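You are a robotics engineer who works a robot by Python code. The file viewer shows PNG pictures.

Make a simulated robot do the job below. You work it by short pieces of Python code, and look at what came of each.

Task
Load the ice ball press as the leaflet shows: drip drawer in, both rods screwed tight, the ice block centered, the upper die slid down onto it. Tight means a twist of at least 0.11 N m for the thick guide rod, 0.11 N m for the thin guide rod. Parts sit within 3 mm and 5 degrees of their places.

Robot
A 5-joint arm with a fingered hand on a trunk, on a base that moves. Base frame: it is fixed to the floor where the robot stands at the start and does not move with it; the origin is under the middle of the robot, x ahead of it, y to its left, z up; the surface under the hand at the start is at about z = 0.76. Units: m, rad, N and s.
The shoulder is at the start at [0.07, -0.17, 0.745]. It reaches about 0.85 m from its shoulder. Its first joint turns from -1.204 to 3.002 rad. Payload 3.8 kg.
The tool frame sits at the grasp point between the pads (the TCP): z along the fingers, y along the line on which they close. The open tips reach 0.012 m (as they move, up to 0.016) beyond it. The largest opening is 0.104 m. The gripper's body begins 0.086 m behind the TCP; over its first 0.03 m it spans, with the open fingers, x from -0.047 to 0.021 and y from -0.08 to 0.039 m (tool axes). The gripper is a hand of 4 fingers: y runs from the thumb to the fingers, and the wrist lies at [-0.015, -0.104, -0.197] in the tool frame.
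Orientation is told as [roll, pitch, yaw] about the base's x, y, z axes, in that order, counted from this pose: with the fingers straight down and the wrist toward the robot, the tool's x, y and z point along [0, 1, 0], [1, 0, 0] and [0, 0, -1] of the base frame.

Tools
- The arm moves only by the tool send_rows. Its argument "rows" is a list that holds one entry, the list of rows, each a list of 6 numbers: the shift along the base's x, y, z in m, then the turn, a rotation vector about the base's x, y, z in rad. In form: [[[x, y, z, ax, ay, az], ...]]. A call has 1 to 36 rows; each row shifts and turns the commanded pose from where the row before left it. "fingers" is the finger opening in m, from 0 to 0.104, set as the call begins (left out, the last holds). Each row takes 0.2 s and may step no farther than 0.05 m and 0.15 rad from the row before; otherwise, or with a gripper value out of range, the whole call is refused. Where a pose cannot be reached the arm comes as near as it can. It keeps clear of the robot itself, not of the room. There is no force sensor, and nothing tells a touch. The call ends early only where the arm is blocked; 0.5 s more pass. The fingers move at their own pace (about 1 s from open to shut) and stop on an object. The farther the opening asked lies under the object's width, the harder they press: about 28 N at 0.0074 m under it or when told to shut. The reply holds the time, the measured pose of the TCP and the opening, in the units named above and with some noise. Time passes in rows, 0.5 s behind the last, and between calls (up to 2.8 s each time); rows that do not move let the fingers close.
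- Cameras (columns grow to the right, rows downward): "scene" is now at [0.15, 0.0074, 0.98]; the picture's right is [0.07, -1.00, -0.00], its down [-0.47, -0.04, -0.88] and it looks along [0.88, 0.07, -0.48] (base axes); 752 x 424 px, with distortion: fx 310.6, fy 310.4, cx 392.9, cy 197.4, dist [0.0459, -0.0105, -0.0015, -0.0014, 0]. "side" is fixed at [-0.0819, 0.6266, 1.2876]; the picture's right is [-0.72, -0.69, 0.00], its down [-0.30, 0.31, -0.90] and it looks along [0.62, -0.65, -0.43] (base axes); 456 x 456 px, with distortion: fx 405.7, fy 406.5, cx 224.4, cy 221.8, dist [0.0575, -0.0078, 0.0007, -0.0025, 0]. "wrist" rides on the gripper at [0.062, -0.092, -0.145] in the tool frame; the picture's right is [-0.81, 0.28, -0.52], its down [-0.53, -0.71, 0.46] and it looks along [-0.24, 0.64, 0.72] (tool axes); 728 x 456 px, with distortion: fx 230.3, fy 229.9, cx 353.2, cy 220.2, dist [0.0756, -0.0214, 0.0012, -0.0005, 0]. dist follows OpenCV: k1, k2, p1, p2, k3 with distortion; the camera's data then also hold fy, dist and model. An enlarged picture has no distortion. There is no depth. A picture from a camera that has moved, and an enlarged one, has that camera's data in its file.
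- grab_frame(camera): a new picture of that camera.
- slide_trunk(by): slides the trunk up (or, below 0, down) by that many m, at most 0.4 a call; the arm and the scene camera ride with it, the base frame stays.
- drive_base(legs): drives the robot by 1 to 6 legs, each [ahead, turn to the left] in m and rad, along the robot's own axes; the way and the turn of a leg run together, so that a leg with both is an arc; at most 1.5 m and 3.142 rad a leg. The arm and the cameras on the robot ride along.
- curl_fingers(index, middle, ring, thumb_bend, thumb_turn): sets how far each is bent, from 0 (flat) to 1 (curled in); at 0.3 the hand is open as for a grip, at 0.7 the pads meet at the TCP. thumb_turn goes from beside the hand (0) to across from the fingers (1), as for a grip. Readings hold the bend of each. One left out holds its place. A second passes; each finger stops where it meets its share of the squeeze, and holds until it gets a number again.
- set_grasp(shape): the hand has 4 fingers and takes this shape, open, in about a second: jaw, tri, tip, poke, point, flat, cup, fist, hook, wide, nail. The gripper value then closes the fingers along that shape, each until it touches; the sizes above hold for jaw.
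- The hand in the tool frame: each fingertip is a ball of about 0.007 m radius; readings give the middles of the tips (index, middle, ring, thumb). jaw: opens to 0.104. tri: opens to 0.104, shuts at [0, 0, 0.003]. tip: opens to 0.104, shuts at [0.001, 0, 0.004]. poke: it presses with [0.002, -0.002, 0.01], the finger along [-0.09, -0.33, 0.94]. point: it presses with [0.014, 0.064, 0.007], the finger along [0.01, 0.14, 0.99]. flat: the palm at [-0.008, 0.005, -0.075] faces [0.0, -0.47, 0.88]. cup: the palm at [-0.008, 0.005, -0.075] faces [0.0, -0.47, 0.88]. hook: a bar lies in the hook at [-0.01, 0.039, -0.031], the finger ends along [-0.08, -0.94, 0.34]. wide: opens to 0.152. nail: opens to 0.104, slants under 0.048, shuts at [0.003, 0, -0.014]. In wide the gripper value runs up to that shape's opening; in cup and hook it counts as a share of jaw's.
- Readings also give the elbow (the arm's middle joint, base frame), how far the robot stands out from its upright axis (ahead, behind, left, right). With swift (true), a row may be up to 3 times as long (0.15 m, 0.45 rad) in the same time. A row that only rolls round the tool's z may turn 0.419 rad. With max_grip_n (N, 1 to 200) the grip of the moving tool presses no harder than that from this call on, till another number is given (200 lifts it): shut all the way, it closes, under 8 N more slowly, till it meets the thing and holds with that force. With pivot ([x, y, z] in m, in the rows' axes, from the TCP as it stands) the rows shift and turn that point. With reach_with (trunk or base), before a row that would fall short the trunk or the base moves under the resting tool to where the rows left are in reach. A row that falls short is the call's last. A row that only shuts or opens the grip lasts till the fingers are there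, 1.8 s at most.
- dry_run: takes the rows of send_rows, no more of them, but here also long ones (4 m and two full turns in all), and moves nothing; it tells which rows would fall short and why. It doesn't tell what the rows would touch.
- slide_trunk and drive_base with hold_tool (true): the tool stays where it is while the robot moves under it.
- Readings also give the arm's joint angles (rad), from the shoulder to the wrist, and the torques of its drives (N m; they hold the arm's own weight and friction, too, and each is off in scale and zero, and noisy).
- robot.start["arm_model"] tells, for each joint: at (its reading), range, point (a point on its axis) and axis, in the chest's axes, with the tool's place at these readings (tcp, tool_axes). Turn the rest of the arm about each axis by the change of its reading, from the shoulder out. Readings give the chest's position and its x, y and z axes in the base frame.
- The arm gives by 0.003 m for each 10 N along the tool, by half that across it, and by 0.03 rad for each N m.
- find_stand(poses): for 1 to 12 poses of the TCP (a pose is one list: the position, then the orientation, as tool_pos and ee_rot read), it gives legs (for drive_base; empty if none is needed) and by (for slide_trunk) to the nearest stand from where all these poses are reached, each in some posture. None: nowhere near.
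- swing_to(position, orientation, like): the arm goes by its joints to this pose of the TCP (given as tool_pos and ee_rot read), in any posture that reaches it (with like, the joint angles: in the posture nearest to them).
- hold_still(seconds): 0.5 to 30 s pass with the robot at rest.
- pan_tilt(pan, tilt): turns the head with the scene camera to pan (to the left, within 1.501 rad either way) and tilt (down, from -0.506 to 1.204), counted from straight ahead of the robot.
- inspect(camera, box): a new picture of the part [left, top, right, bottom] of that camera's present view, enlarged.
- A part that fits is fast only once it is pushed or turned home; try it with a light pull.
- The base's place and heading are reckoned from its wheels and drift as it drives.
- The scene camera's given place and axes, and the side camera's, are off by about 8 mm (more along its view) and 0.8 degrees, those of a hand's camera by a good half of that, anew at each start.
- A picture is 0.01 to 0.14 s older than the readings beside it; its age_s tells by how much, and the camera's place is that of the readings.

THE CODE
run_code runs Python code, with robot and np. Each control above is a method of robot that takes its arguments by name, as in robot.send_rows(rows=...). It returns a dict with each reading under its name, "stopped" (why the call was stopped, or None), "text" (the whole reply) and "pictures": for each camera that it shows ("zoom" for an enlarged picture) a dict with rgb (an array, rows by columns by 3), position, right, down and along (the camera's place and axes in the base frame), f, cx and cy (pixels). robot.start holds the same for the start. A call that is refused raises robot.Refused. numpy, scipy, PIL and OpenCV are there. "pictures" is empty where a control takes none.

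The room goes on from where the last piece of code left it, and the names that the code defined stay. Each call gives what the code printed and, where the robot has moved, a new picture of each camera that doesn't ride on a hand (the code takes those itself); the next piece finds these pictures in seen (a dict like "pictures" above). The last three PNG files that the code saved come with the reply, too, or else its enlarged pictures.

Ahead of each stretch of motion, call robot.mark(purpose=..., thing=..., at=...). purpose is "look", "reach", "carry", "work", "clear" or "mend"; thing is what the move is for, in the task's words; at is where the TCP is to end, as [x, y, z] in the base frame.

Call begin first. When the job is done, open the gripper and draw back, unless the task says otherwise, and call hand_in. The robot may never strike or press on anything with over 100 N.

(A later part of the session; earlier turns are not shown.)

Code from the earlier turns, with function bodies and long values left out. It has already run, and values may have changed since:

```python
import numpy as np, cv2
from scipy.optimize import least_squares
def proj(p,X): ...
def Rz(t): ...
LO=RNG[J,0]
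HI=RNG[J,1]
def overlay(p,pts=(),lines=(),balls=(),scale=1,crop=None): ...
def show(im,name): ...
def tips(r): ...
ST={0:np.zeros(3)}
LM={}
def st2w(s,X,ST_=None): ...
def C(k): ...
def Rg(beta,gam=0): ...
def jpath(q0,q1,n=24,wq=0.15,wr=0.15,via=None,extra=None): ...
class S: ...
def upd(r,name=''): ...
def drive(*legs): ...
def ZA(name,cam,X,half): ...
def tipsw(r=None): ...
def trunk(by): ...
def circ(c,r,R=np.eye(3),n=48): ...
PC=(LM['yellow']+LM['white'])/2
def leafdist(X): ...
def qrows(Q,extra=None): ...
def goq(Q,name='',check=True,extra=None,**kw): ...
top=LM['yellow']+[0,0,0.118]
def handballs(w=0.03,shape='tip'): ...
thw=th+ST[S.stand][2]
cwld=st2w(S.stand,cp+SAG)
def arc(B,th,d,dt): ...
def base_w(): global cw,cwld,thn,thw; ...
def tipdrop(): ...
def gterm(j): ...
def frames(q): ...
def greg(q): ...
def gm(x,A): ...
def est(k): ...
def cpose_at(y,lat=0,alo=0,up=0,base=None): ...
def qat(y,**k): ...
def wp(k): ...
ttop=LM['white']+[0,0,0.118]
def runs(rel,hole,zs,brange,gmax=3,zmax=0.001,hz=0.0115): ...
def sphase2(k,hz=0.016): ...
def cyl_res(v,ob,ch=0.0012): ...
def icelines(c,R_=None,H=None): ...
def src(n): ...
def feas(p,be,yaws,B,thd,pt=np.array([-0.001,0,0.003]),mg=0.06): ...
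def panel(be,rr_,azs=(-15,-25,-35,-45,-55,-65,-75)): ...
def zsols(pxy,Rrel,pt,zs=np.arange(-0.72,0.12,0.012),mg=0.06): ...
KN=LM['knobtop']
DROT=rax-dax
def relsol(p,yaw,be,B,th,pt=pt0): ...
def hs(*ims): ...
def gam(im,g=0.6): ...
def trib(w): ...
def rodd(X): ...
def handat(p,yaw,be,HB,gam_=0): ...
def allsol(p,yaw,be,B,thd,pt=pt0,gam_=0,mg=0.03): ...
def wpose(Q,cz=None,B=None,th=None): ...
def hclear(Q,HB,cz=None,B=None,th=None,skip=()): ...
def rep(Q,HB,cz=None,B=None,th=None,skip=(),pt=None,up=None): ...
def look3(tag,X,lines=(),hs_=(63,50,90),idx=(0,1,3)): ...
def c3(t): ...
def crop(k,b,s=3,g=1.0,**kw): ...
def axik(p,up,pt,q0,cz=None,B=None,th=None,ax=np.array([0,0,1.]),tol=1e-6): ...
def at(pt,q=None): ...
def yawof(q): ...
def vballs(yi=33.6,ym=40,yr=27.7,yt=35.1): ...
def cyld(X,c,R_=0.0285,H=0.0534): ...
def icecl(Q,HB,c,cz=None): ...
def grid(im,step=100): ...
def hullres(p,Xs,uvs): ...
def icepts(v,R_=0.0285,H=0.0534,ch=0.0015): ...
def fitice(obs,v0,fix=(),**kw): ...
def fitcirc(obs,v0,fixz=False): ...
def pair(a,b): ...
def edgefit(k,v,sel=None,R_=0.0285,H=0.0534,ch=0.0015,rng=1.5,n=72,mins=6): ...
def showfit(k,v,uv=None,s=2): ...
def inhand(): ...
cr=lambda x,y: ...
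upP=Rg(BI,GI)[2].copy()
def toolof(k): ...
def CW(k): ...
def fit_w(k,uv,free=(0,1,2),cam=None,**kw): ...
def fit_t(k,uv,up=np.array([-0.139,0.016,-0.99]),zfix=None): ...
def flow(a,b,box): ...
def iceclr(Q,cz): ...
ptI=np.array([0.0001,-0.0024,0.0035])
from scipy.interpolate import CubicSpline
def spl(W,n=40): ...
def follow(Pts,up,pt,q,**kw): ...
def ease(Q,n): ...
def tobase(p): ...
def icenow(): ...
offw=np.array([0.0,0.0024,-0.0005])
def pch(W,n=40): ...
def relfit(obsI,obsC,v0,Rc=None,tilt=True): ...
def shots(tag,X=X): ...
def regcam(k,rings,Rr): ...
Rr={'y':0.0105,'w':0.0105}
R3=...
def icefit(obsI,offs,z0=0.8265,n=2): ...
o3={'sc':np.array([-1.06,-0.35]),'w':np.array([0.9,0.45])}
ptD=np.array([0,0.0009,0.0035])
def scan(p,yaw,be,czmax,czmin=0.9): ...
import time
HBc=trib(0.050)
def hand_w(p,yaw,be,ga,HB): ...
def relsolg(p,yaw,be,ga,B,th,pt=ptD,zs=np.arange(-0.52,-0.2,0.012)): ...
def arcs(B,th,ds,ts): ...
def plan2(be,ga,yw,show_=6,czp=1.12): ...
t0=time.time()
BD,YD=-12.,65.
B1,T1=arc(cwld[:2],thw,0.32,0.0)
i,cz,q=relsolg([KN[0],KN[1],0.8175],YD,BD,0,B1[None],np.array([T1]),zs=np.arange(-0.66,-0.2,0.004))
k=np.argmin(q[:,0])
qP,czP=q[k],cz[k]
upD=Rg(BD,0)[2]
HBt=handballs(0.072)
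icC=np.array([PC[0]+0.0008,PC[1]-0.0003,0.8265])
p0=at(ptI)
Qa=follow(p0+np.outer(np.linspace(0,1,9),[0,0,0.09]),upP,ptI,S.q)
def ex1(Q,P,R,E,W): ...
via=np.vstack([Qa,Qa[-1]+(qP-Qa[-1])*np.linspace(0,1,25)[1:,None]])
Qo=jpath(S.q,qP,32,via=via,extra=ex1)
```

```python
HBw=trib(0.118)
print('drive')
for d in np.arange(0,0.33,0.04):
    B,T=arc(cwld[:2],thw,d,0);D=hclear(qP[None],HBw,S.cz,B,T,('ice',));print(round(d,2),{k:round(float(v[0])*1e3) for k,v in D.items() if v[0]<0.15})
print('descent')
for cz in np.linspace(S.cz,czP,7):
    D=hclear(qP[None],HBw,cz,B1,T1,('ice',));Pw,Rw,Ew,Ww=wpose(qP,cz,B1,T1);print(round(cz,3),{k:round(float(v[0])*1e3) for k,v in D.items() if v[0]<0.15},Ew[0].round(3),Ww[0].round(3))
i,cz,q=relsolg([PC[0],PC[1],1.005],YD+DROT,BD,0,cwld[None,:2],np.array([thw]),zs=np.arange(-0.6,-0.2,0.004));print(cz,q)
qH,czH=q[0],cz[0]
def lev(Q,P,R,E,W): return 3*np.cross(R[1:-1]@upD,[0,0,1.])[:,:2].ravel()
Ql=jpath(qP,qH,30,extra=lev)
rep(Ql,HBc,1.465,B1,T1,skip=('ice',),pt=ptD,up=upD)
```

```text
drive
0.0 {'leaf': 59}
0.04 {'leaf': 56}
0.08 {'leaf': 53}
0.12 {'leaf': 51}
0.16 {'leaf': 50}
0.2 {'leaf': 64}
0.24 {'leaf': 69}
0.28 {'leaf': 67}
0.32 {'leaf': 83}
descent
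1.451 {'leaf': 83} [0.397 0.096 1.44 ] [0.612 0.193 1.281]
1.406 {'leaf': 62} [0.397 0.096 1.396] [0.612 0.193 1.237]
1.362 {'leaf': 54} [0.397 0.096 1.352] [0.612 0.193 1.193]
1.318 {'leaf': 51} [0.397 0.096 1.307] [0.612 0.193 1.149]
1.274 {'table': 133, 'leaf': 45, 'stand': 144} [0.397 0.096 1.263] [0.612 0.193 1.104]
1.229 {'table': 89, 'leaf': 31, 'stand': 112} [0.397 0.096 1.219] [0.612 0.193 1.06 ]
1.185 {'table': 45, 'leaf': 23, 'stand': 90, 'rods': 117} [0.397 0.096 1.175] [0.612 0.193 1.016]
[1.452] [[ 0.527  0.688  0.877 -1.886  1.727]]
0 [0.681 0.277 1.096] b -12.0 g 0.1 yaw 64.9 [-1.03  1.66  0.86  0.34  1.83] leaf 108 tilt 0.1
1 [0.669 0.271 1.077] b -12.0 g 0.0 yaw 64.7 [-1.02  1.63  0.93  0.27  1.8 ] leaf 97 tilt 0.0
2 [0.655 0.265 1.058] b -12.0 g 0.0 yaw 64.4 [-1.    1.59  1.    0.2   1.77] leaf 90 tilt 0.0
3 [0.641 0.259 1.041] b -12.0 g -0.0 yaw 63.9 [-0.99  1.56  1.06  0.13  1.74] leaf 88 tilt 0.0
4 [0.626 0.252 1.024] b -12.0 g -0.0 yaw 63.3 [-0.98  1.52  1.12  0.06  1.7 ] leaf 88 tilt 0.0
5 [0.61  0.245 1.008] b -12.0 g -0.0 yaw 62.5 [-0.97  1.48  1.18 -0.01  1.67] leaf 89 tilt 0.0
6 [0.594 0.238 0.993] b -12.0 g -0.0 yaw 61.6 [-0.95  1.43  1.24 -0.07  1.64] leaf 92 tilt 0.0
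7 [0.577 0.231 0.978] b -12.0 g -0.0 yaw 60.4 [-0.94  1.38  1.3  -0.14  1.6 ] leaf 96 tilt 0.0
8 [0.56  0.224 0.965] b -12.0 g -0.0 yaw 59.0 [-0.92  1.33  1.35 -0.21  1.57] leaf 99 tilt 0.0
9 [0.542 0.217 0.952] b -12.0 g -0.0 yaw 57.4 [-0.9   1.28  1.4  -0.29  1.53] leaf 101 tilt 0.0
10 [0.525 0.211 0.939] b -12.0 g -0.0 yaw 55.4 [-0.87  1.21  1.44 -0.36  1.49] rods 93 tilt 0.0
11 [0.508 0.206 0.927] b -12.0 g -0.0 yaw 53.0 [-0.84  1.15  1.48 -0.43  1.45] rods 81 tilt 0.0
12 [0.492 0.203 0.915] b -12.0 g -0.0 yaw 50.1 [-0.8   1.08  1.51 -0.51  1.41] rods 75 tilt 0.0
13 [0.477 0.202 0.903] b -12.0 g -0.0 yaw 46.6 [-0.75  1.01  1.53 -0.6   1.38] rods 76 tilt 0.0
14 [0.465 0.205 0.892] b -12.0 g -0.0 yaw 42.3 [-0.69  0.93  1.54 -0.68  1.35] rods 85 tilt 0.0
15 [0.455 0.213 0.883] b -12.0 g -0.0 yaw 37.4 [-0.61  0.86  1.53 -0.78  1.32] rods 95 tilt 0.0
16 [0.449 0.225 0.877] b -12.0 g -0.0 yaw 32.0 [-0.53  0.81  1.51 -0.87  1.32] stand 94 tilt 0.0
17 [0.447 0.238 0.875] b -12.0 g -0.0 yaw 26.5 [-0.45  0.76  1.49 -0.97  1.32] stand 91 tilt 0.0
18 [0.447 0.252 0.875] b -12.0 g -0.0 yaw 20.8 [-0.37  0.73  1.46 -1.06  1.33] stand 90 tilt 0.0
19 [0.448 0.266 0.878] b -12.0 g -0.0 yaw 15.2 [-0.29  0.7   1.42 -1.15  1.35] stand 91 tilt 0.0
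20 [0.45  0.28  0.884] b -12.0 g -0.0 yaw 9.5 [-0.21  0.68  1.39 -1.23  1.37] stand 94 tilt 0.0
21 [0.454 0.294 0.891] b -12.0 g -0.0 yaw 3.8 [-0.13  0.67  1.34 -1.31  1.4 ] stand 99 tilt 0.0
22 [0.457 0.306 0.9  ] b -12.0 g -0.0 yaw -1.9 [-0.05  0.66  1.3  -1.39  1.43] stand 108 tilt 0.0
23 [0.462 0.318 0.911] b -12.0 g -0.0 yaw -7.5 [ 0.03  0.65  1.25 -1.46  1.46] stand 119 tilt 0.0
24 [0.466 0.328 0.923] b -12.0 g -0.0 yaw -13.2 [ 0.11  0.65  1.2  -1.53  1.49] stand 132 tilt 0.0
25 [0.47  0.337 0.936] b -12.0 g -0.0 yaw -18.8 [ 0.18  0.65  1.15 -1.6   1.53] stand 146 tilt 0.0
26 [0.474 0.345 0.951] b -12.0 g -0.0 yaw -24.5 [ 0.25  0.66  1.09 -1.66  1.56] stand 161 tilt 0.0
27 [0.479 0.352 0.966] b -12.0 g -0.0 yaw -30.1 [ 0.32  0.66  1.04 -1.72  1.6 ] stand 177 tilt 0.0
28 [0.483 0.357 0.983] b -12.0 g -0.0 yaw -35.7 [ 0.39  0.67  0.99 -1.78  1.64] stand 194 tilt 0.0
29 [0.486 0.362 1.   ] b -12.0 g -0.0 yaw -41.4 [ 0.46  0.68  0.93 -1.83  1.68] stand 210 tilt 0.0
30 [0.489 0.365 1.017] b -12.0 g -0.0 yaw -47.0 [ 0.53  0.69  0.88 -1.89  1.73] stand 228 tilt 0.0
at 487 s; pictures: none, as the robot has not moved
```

```python
def mk(zmin,wz,wl=3):
    def ex(Q,P,R,E,W):
        return np.r_[wl*np.cross(R[1:-1]@upD,[0,0,1.])[:,:2].ravel(),wz*np.maximum(0,zmin-1.465-P[1:-1,2])]
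    return ex
for zmin,wz in((0.95,1),(1.0,1)):
    Ql2=jpath(qP,qH,24,via=CubicSpline(np.linspace(0,1,31),Ql)(np.linspace(0,1,25)),extra=mk(zmin,wz))
    Pw,_,_,_=wpose(Ql2,1.465,B1,T1);print(zmin,'len',np.linalg.norm(np.diff(Pw,axis=0),axis=1).sum())
    rep(Ql2[::2],HBc,1.465,B1,T1,skip=('ice',),pt=ptD,up=upD)
Pw,_,_,_=wpose(Ql,1.465,B1,T1);print('len',np.linalg.norm(np.diff(Pw,axis=0),axis=1).sum())
```

```text
0.95 len 0.5515308192688128
0 [0.681 0.277 1.096] b -12.0 g 0.1 yaw 64.9 [-1.03  1.66  0.86  0.34  1.83] leaf 108 tilt 0.1
1 [0.642 0.274 1.051] b -12.0 g 0.0 yaw 64.5 [-1.01  1.6   1.06  0.14  1.77] leaf 102 tilt 0.0
2 [0.597 0.267 1.013] b -12.0 g -0.0 yaw 63.2 [-0.98  1.52  1.24 -0.06  1.71] leaf 114 tilt 0.0
3 [0.547 0.257 0.983] b -12.0 g -0.0 yaw 61.1 [-0.96  1.43  1.43 -0.26  1.65] leaf 133 tilt 0.0
4 [0.495 0.246 0.961] b -12.0 g -0.0 yaw 57.9 [-0.92  1.32  1.6  -0.47  1.57] rods 123 tilt 0.0
5 [0.444 0.237 0.946] b -12.0 g -0.0 yaw 52.7 [-0.85  1.17  1.75 -0.7   1.48] rods 117 tilt 0.0
6 [0.401 0.24  0.938] b -12.0 g -0.1 yaw 44.0 [-0.73  0.98  1.85 -0.96  1.38] rods 137 tilt 0.1
7 [0.384 0.265 0.935] b -12.0 g -0.1 yaw 30.4 [-0.52  0.8   1.85 -1.24  1.32] table 164 tilt 0.1
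8 [0.395 0.299 0.94 ] b -12.0 g -0.0 yaw 15.0 [-0.28  0.7   1.73 -1.46  1.35] table 169 tilt 0.0
9 [0.418 0.326 0.948] b -12.0 g -0.0 yaw -0.6 [-0.07  0.66  1.55 -1.61  1.42] stand 169 tilt 0.0
10 [0.443 0.348 0.964] b -12.0 g -0.0 yaw -16.1 [ 0.14  0.65  1.34 -1.73  1.51] stand 180 tilt 0.0
11 [0.467 0.361 0.988] b -12.0 g -0.0 yaw -31.5 [ 0.34  0.66  1.11 -1.82  1.62] stand 201 tilt 0.0
12 [0.489 0.365 1.017] b -12.0 g -0.0 yaw -47.0 [ 0.53  0.69  0.88 -1.89  1.73] stand 228 tilt 0.0
1.0 len 0.5926566337932635
0 [0.681 0.277 1.096] b -12.0 g 0.1 yaw 64.9 [-1.03  1.66  0.86  0.34  1.83] leaf 108 tilt 0.1
1 [0.634 0.288 1.053] b -12.0 g 0.0 yaw 65.1 [-1.01  1.63  1.09  0.11  1.79] leaf 118 tilt 0.0
2 [0.58  0.294 1.019] b -12.0 g -0.0 yaw 64.6 [-1.    1.59  1.31 -0.11  1.76] leaf 145 tilt 0.0
3 [0.52  0.294 0.998] b -12.0 g -0.0 yaw 63.6 [-0.99  1.54  1.53 -0.34  1.72] leaf 179 tilt 0.0
4 [0.457 0.287 0.988] b -12.0 g -0.0 yaw 62.0 [-0.97  1.47  1.75 -0.58  1.67] rods 169 tilt 0.0
5 [0.398 0.271 0.985] b -12.0 g -0.0 yaw 58.3 [-0.92  1.33  1.96 -0.83  1.57] rods 168 tilt 0.0
6 [0.353 0.256 0.984] b -12.0 g -0.1 yaw 50.1 [-0.8   1.08  2.1  -1.1   1.42] rods 183 tilt 0.1
7 [0.336 0.272 0.984] b -12.0 g -0.1 yaw 35.2 [-0.57  0.83  2.1  -1.4   1.31] rods 204 tilt 0.1
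8 [0.353 0.306 0.988] b -12.0 g -0.0 yaw 18.6 [-0.31  0.71  1.97 -1.64  1.31] table 217 tilt 0.0
9 [0.385 0.336 0.992] b -12.0 g -0.0 yaw 2.1 [-0.08  0.67  1.75 -1.78  1.39] table 220 tilt 0.0
10 [0.421 0.356 0.995] b -12.0 g -0.0 yaw -14.4 [ 0.13  0.65  1.49 -1.85  1.49] stand 216 tilt 0.0
11 [0.457 0.367 1.003] b -12.0 g -0.0 yaw -30.8 [ 0.33  0.66  1.19 -1.88  1.61] stand 218 tilt 0.0
12 [0.489 0.365 1.017] b -12.0 g -0.0 yaw -47.0 [ 0.53  0.69  0.88 -1.89  1.73] stand 228 tilt 0.0
len 0.5675915641927635
at 487 s; pictures: none, as the robot has not moved
```

```python
def bysteps(Q,inc):
    inc=np.array(inc,float);u=np.r_[0,np.cumsum(inc)]/inc.sum();out=CubicSpline(np.linspace(0,1,len(Q)),Q)(u);out[0]=Q[0];return out
Qr=bysteps(Qo,[0.5,0.9,1.1,1.4,1.8,2.3,2.8,3.2,3.4,3.4,3.4,3.2,2.5,1.5,0.6])
rows,_=qrows(Qr);print(np.linalg.norm(rows[:,:3],axis=1).max(),np.linalg.norm(rows[:,3:],axis=1).max())
robot.mark(purpose='clear',thing='ice block',at=tobase(at(np.zeros(3),qP)))
goq(Qr,'out of press')
X=np.array([PC[0],PC[1],0.86])
ZA('o0_sd','side',X,38);ZA('o0_sc','scene',X-[0,0,0.012],36)
show(overlay(C('o0_sd'),scale=3),'a.png');show(overlay(C('o0_sc'),scale=2),'b.png')
```

```text
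0.03354802527720521 0.1010693821095192
t 490.8 tcp [ 0.646 -0.03   1.085] rpy [-12.1   0.2  66. ] open 0.0731 | cz 1.4507 (1.4505) th 85.97 | meas-cmd [ 0.1  2.5 -1.3] [-0.13 -0.07 -0.12] dq [-0.005  0.008  0.003 -0.007  0.007] tau [ 3.01  9.99 -4.23 -0.34  0.11]
at 491 s; pictures: scene, side, a.png, b.png
```

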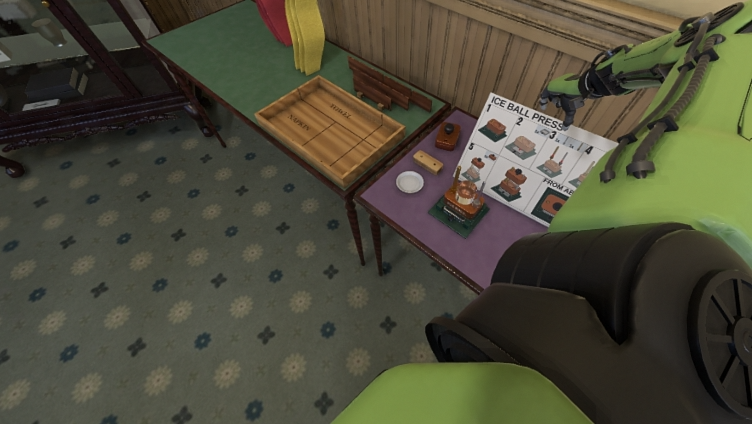

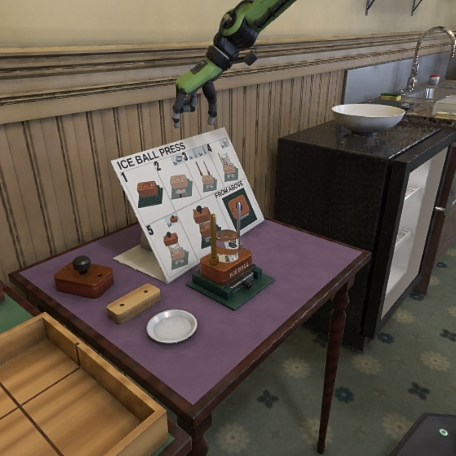

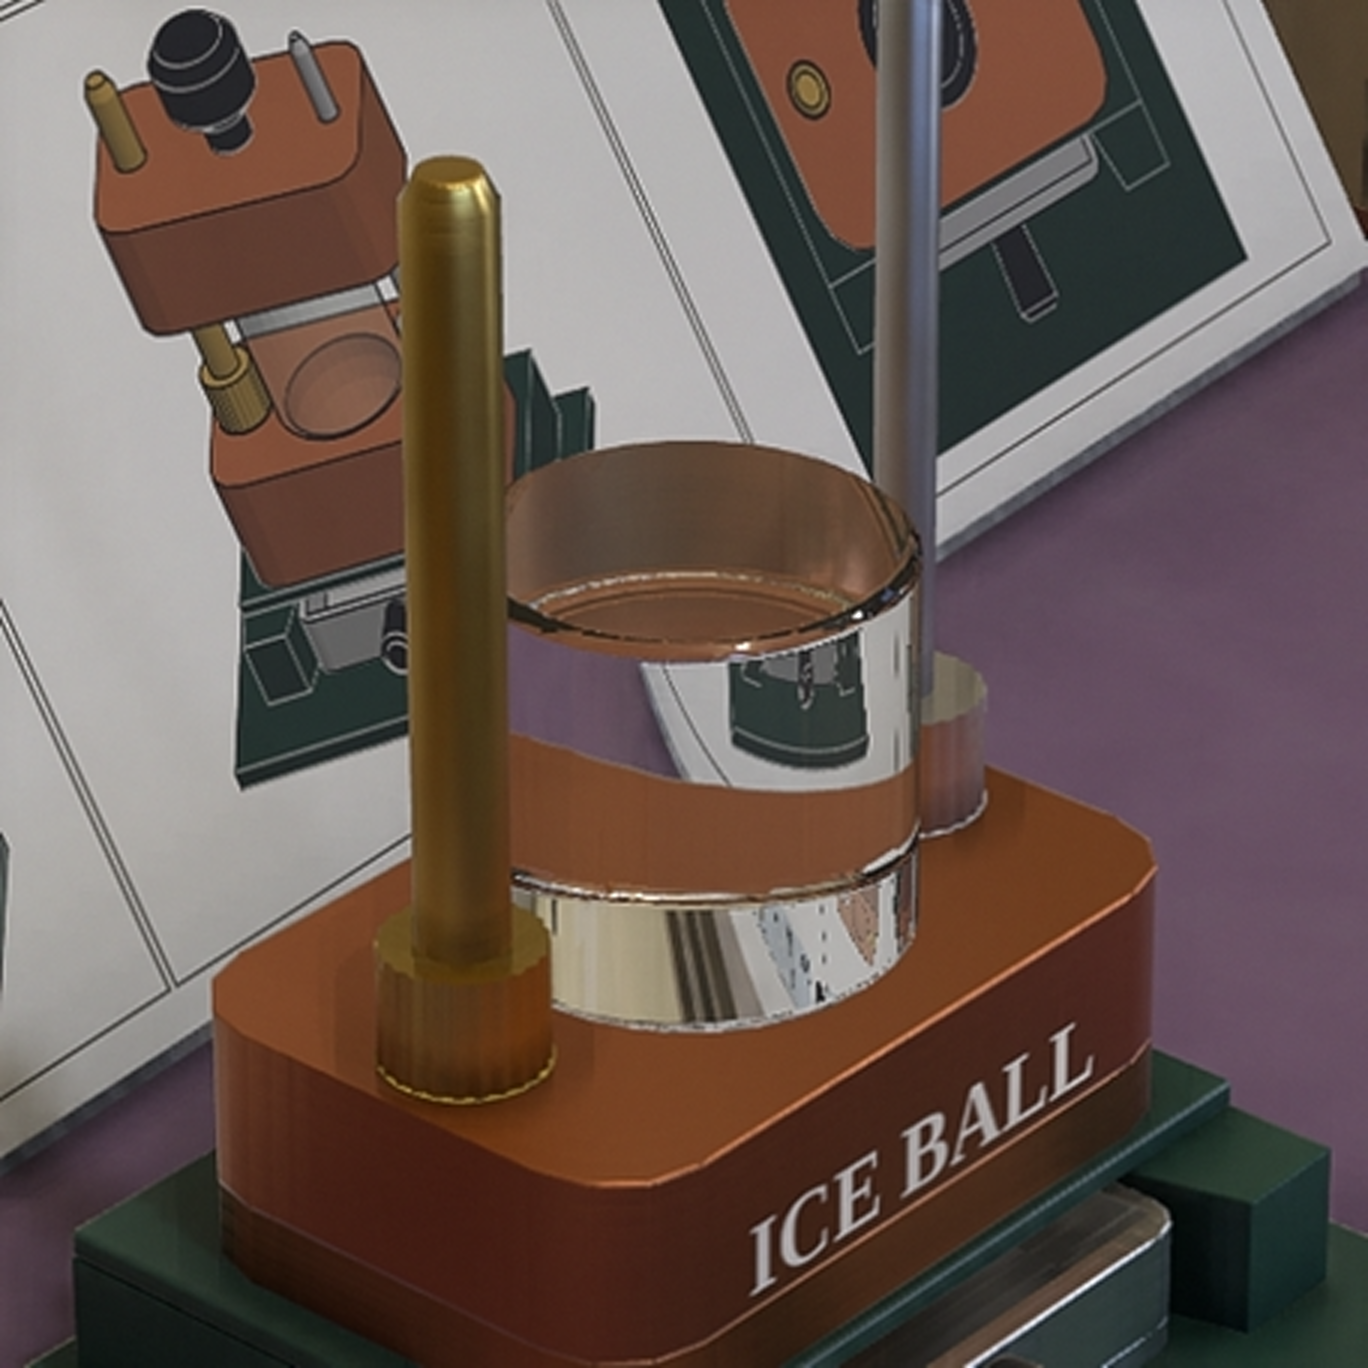

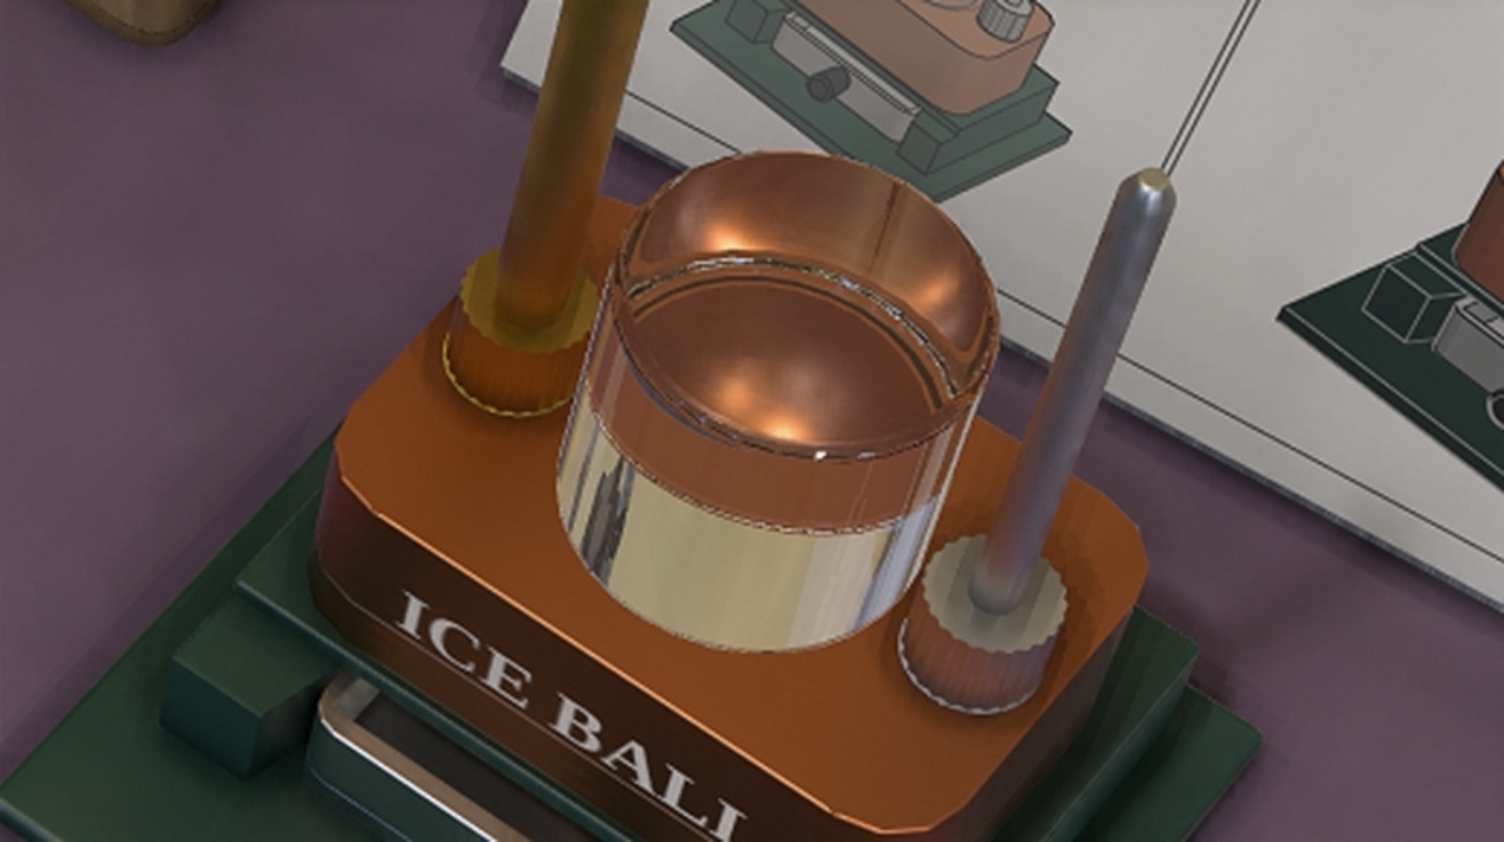

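```python
obsI={'o0_sd':np.array([(510,484),(570,455),(640,443),(700,441),(770,450),(835,469),(885,500),(922,545),(920,620),(918,760),(916,910),(905,952),(860,990),(790,1019),(710,1031),(640,1028),(570,1013)])/3,
 'o0_sc':np.array([(640,215),(690,171),(770,150),(850,160),(920,190),(975,245),(1000,320),(985,385),(950,485),(915,575),(885,610),(840,638),(770,653),(700,643),(630,613),(578,560),(556,495),(562,440),(590,335),(612,262)])/2}
rg={'y':np.array([(443,350),(452,380),(480,406),(520,416),(560,403)])/2,'w':np.array([(898,641),(908,673),(940,702),(980,713),(1020,702)])/2}
offs={'o0_sd':np.array([-0.93,0.75]),'o0_sc':o3['sc']+regcam('o0_sc',rg,Rr)[0]-regcam('n3_sc',R3['n3_sc'],Rr)[0]}
icefit(obsI,offs)
cw6,th6=cwld.copy(),thw
robot.mark(purpose='reach',thing='upper die',at=tobase([KN[0],KN[1],0.821]))
drive((0.32,0.0))
print(base_w(),B1,np.degrees(T1))
print(at(ptD),yawof(S.q))
ZA('p0_w','wrist',np.array([0.6,0.2,0.8]),150);ZA('p0_sd','side',at(ptD),50)
T_=tipsw()
show(overlay(C('p0_w'),scale=2,balls=[(np.array([KN[0],KN[1],0.83]),0.0135),(LM['diebig'],0.0065),(LM['diesmall'],0.0045),(top,0.006),(ttop,0.004),(LM['plateBL'],0.002),(LM['plateFL'],0.002)]),'a.png')
show(overlay(C('p0_sd'),scale=2,balls=[(T_[i],0.007) for i in(0,3)]),'b.png')
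```

```text
['o0_sd', 'o0_sc'] [ 0.99 -0.32] rms 0.23
['o0_sd', 'o0_sc'] [ 0.96 -0.31  0.05] rms 0.23
['o0_sd', 'o0_sc'] [ 0.94 -0.12  0.06  0.42  0.03] rms 0.22
['o0_sd'] [ 1.07 -0.38] rms 0.16
['o0_sc'] [ 0.96 -0.31] rms 0.28
t 493.4 tcp [0.669 0.298 1.085] rpy [-12.1   0.3  65.9] open 0.0731 | cz 1.4507 (1.4500) th 85.97 | meas-cmd [-0.7  2.7 -1.1] [-0.18 -0.05 -0.18] dq [-0.005  0.008  0.005 -0.009  0.007] tau [ 3.15  9.59 -4.59 -0.3   0.16]
(array([-0.117,  0.04 ,  1.45 ]), np.float64(84.7951065527334)) [-0.119  0.031] 84.78996502986767
[0.683 0.286 1.082] 64.94982111313946
at 493 s; pictures: scene, side, a.png, b.png
```

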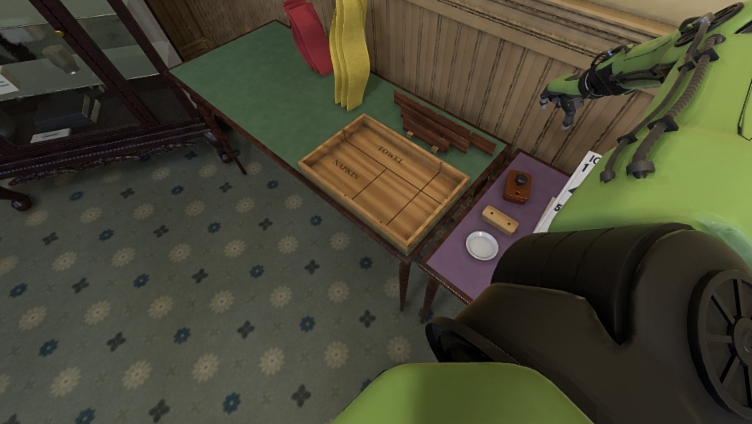

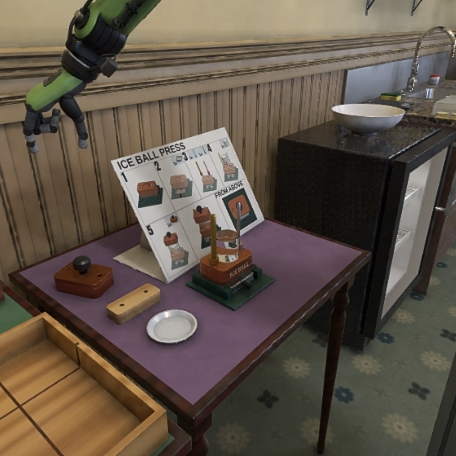

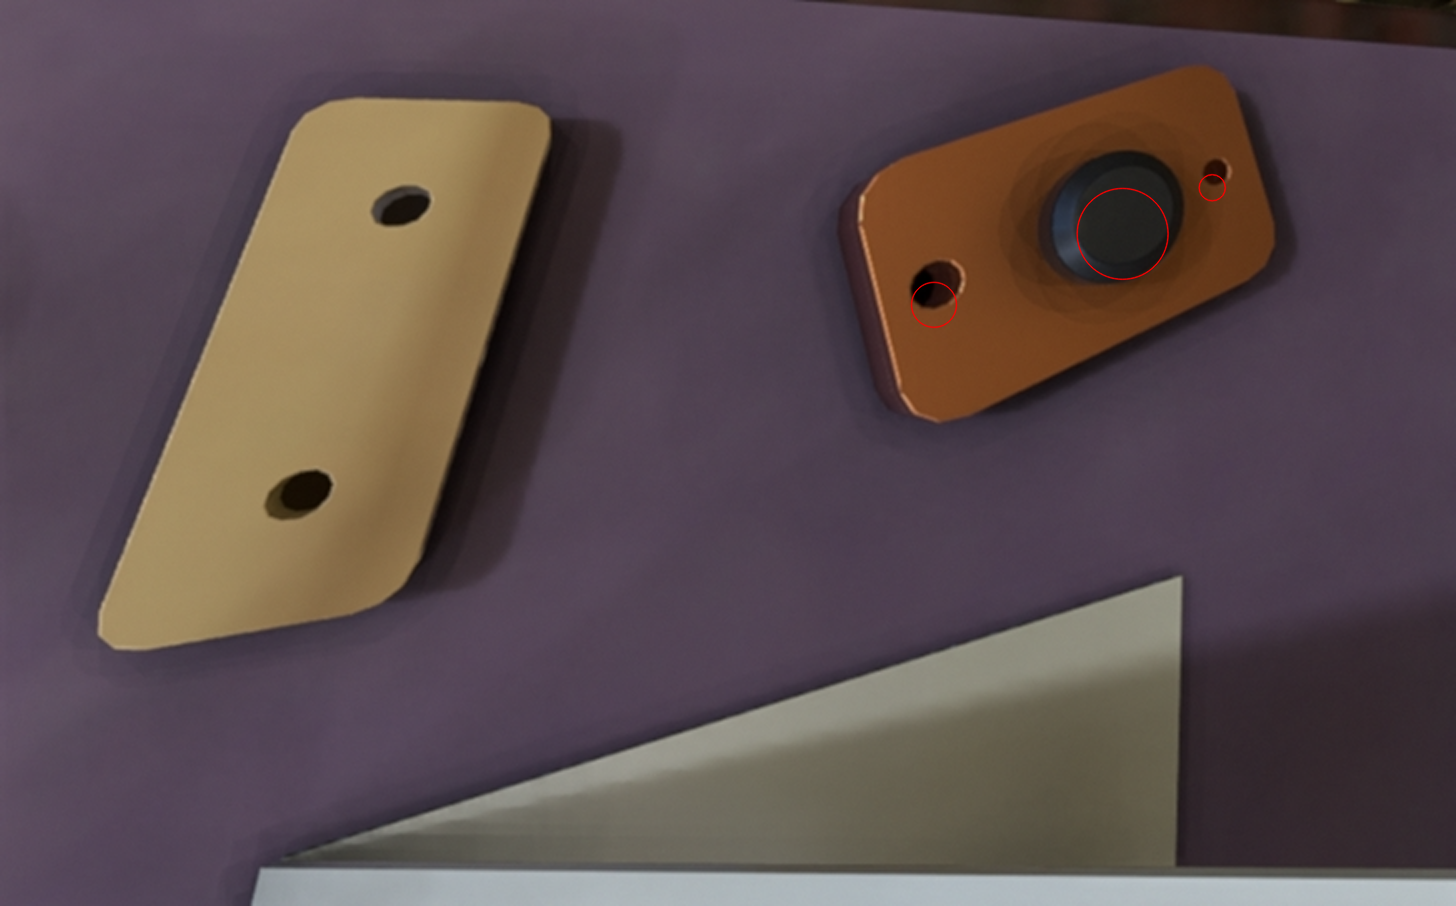

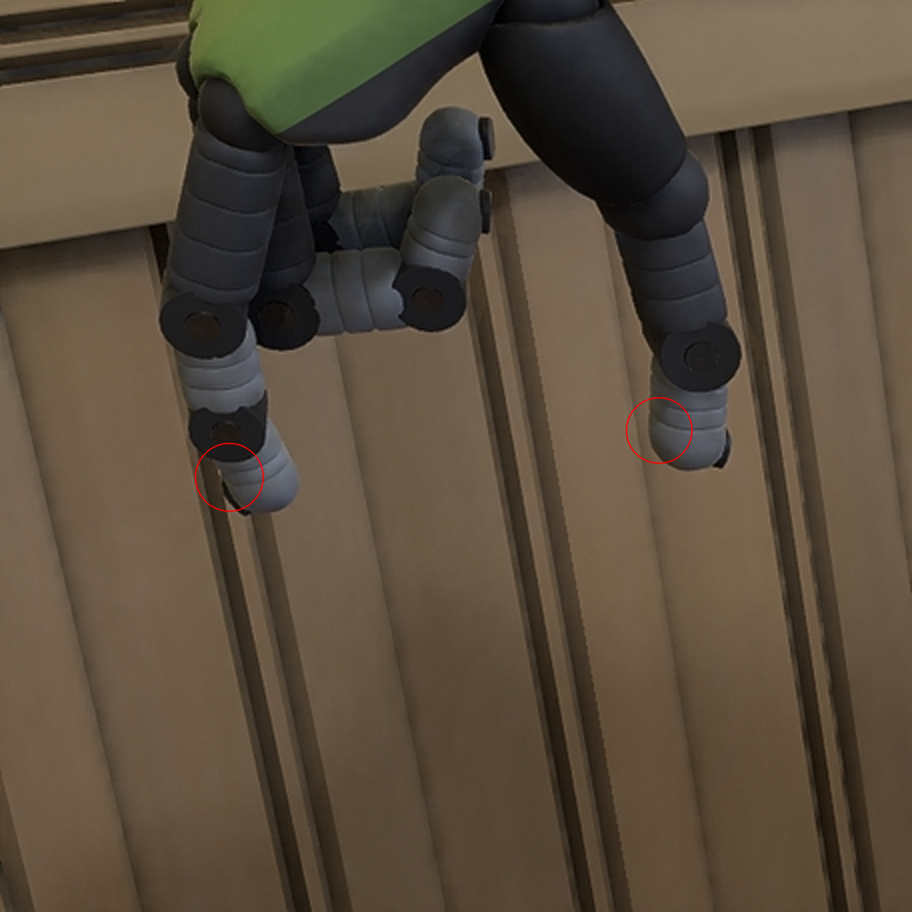

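```python
ZA('p0_sc','scene',np.array([0.61,0.26,0.79]),50)
show(overlay(C('p0_sc'),scale=2,balls=[(np.array([KN[0],KN[1],0.83]),0.0135),(LM['diebig'],0.0065),(LM['diesmall'],0.0045)]),'a.png')
Tb=tips(S.r)
def f(v):
    ST[S.stand]=np.array(v);T_=st2w(S.stand,Tb)
    return np.r_[proj(C('p0_w'),LM['diebig'])[0]-np.array([938,284])/2,proj(C('p0_w'),LM['diesmall'])[0]-np.array([1215,171])/2,proj(C('p0_w'),np.array([KN[0],KN[1],0.83]))[0]-np.array([1127,214])/2,
      0.5*(proj(C('p0_sd'),T_[0])[0]-np.array([265,480])/2),0.5*(proj(C('p0_sd'),T_[3])[0]-np.array([686,436])/2),(v[2]-ST[6][2])*300]
s=least_squares(f,ST[6].copy(),x_scale=0.001);ST[S.stand]=s.x;print(s.x,ST[6],s.fun.round(1))
print(base_w(),at(ptD)+[0,0.0024,-0.001],yawof(S.q))
```

```text
[ 0.005 -0.002 -0.02 ] [ 0.006  0.004 -0.021] [ 1.1 -0.4  0.2 -0.4  0.1 -0.3 -2.3 -2.1 -0.7 -2.7  0. ]
(array([-0.118,  0.034,  1.45 ]), np.float64(84.80342252622545)) [0.682 0.283 1.081] 64.95813708663151
at 493 s; pictures: a.png
```

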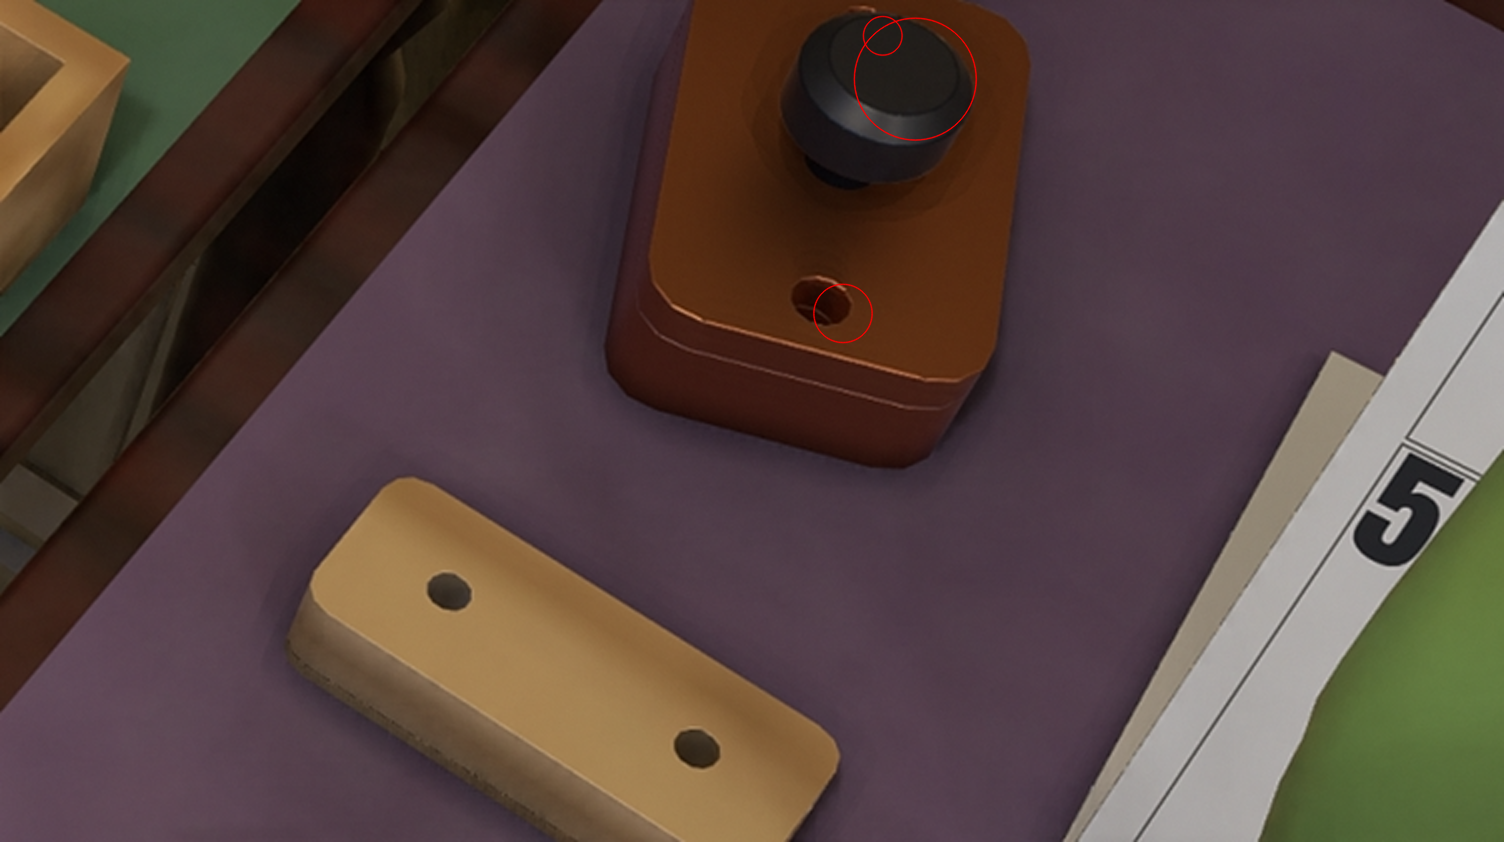

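```python
upd(robot.set_grasp(shape='tri'),'tri');print(S.r['opening'],S.r['fingertips'])
trunk(czP+0.040-S.cz)
Xk=np.array([KN[0],KN[1],0.815])
def dielines(c,yaw):
    """upper die: c = middle of its top face, yaw = direction from the big hole to the small one"""
    R=Rz(yaw);a,b,r=0.0555,0.038,0.011;pts=[]
    for sx,sy,t0 in((1,1,0),(-1,1,90),(-1,-1,180),(1,-1,270)):
        for t in np.radians(np.linspace(t0,t0+90,7)): pts.append([sx*(a-r)+r*np.cos(t),sy*(b-r)+r*np.sin(t),0])
    pts=np.array(pts+pts[:1])@R.T+c
    return [pts,pts-[0,0,0.034],circ(c+R@[-0.042,0,0],0.0065),circ(c+R@[0.042,0,0],0.0045),circ(c+[0,0,0.0345],0.0135),circ(c+[0,0,0.0295],0.0188),circ(c+[0,0,0.015],0.0188)]
dv=LM['diesmall']-LM['diebig'];DY=np.arctan2(dv[1],dv[0]);DC=np.array([KN[0],KN[1],0.7955]);print(np.degrees(DY),np.linalg.norm(dv))
look3('p1',Xk+[0,0,0.015],dielines(DC,DY),hs_=(50,55,120))
```

```text
0.0953 [[0.0081, 0.0581, 0.0031], [-0.009, 0.0537, 0.0041], [-0.0247, -0.0068, -0.0564], [-0.0005, -0.0592, 0.0016]]
t 497.4 tcp [0.67  0.298 0.86 ] rpy [-12.1   0.2  65.9] open 0.0976 | cz 1.2252 (1.2244) th 85.96 | meas-cmd [ 0.1  3.6 -0.3] [-0.13 -0.07 -0.17] dq [-0.005  0.008  0.005 -0.009  0.008] tau [ 3.84  8.87 -4.54 -0.37  0.12]
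24.738529818543167 0.08291284820126377
at 498 s; pictures: scene, side, a.png, b.png, c.png
```

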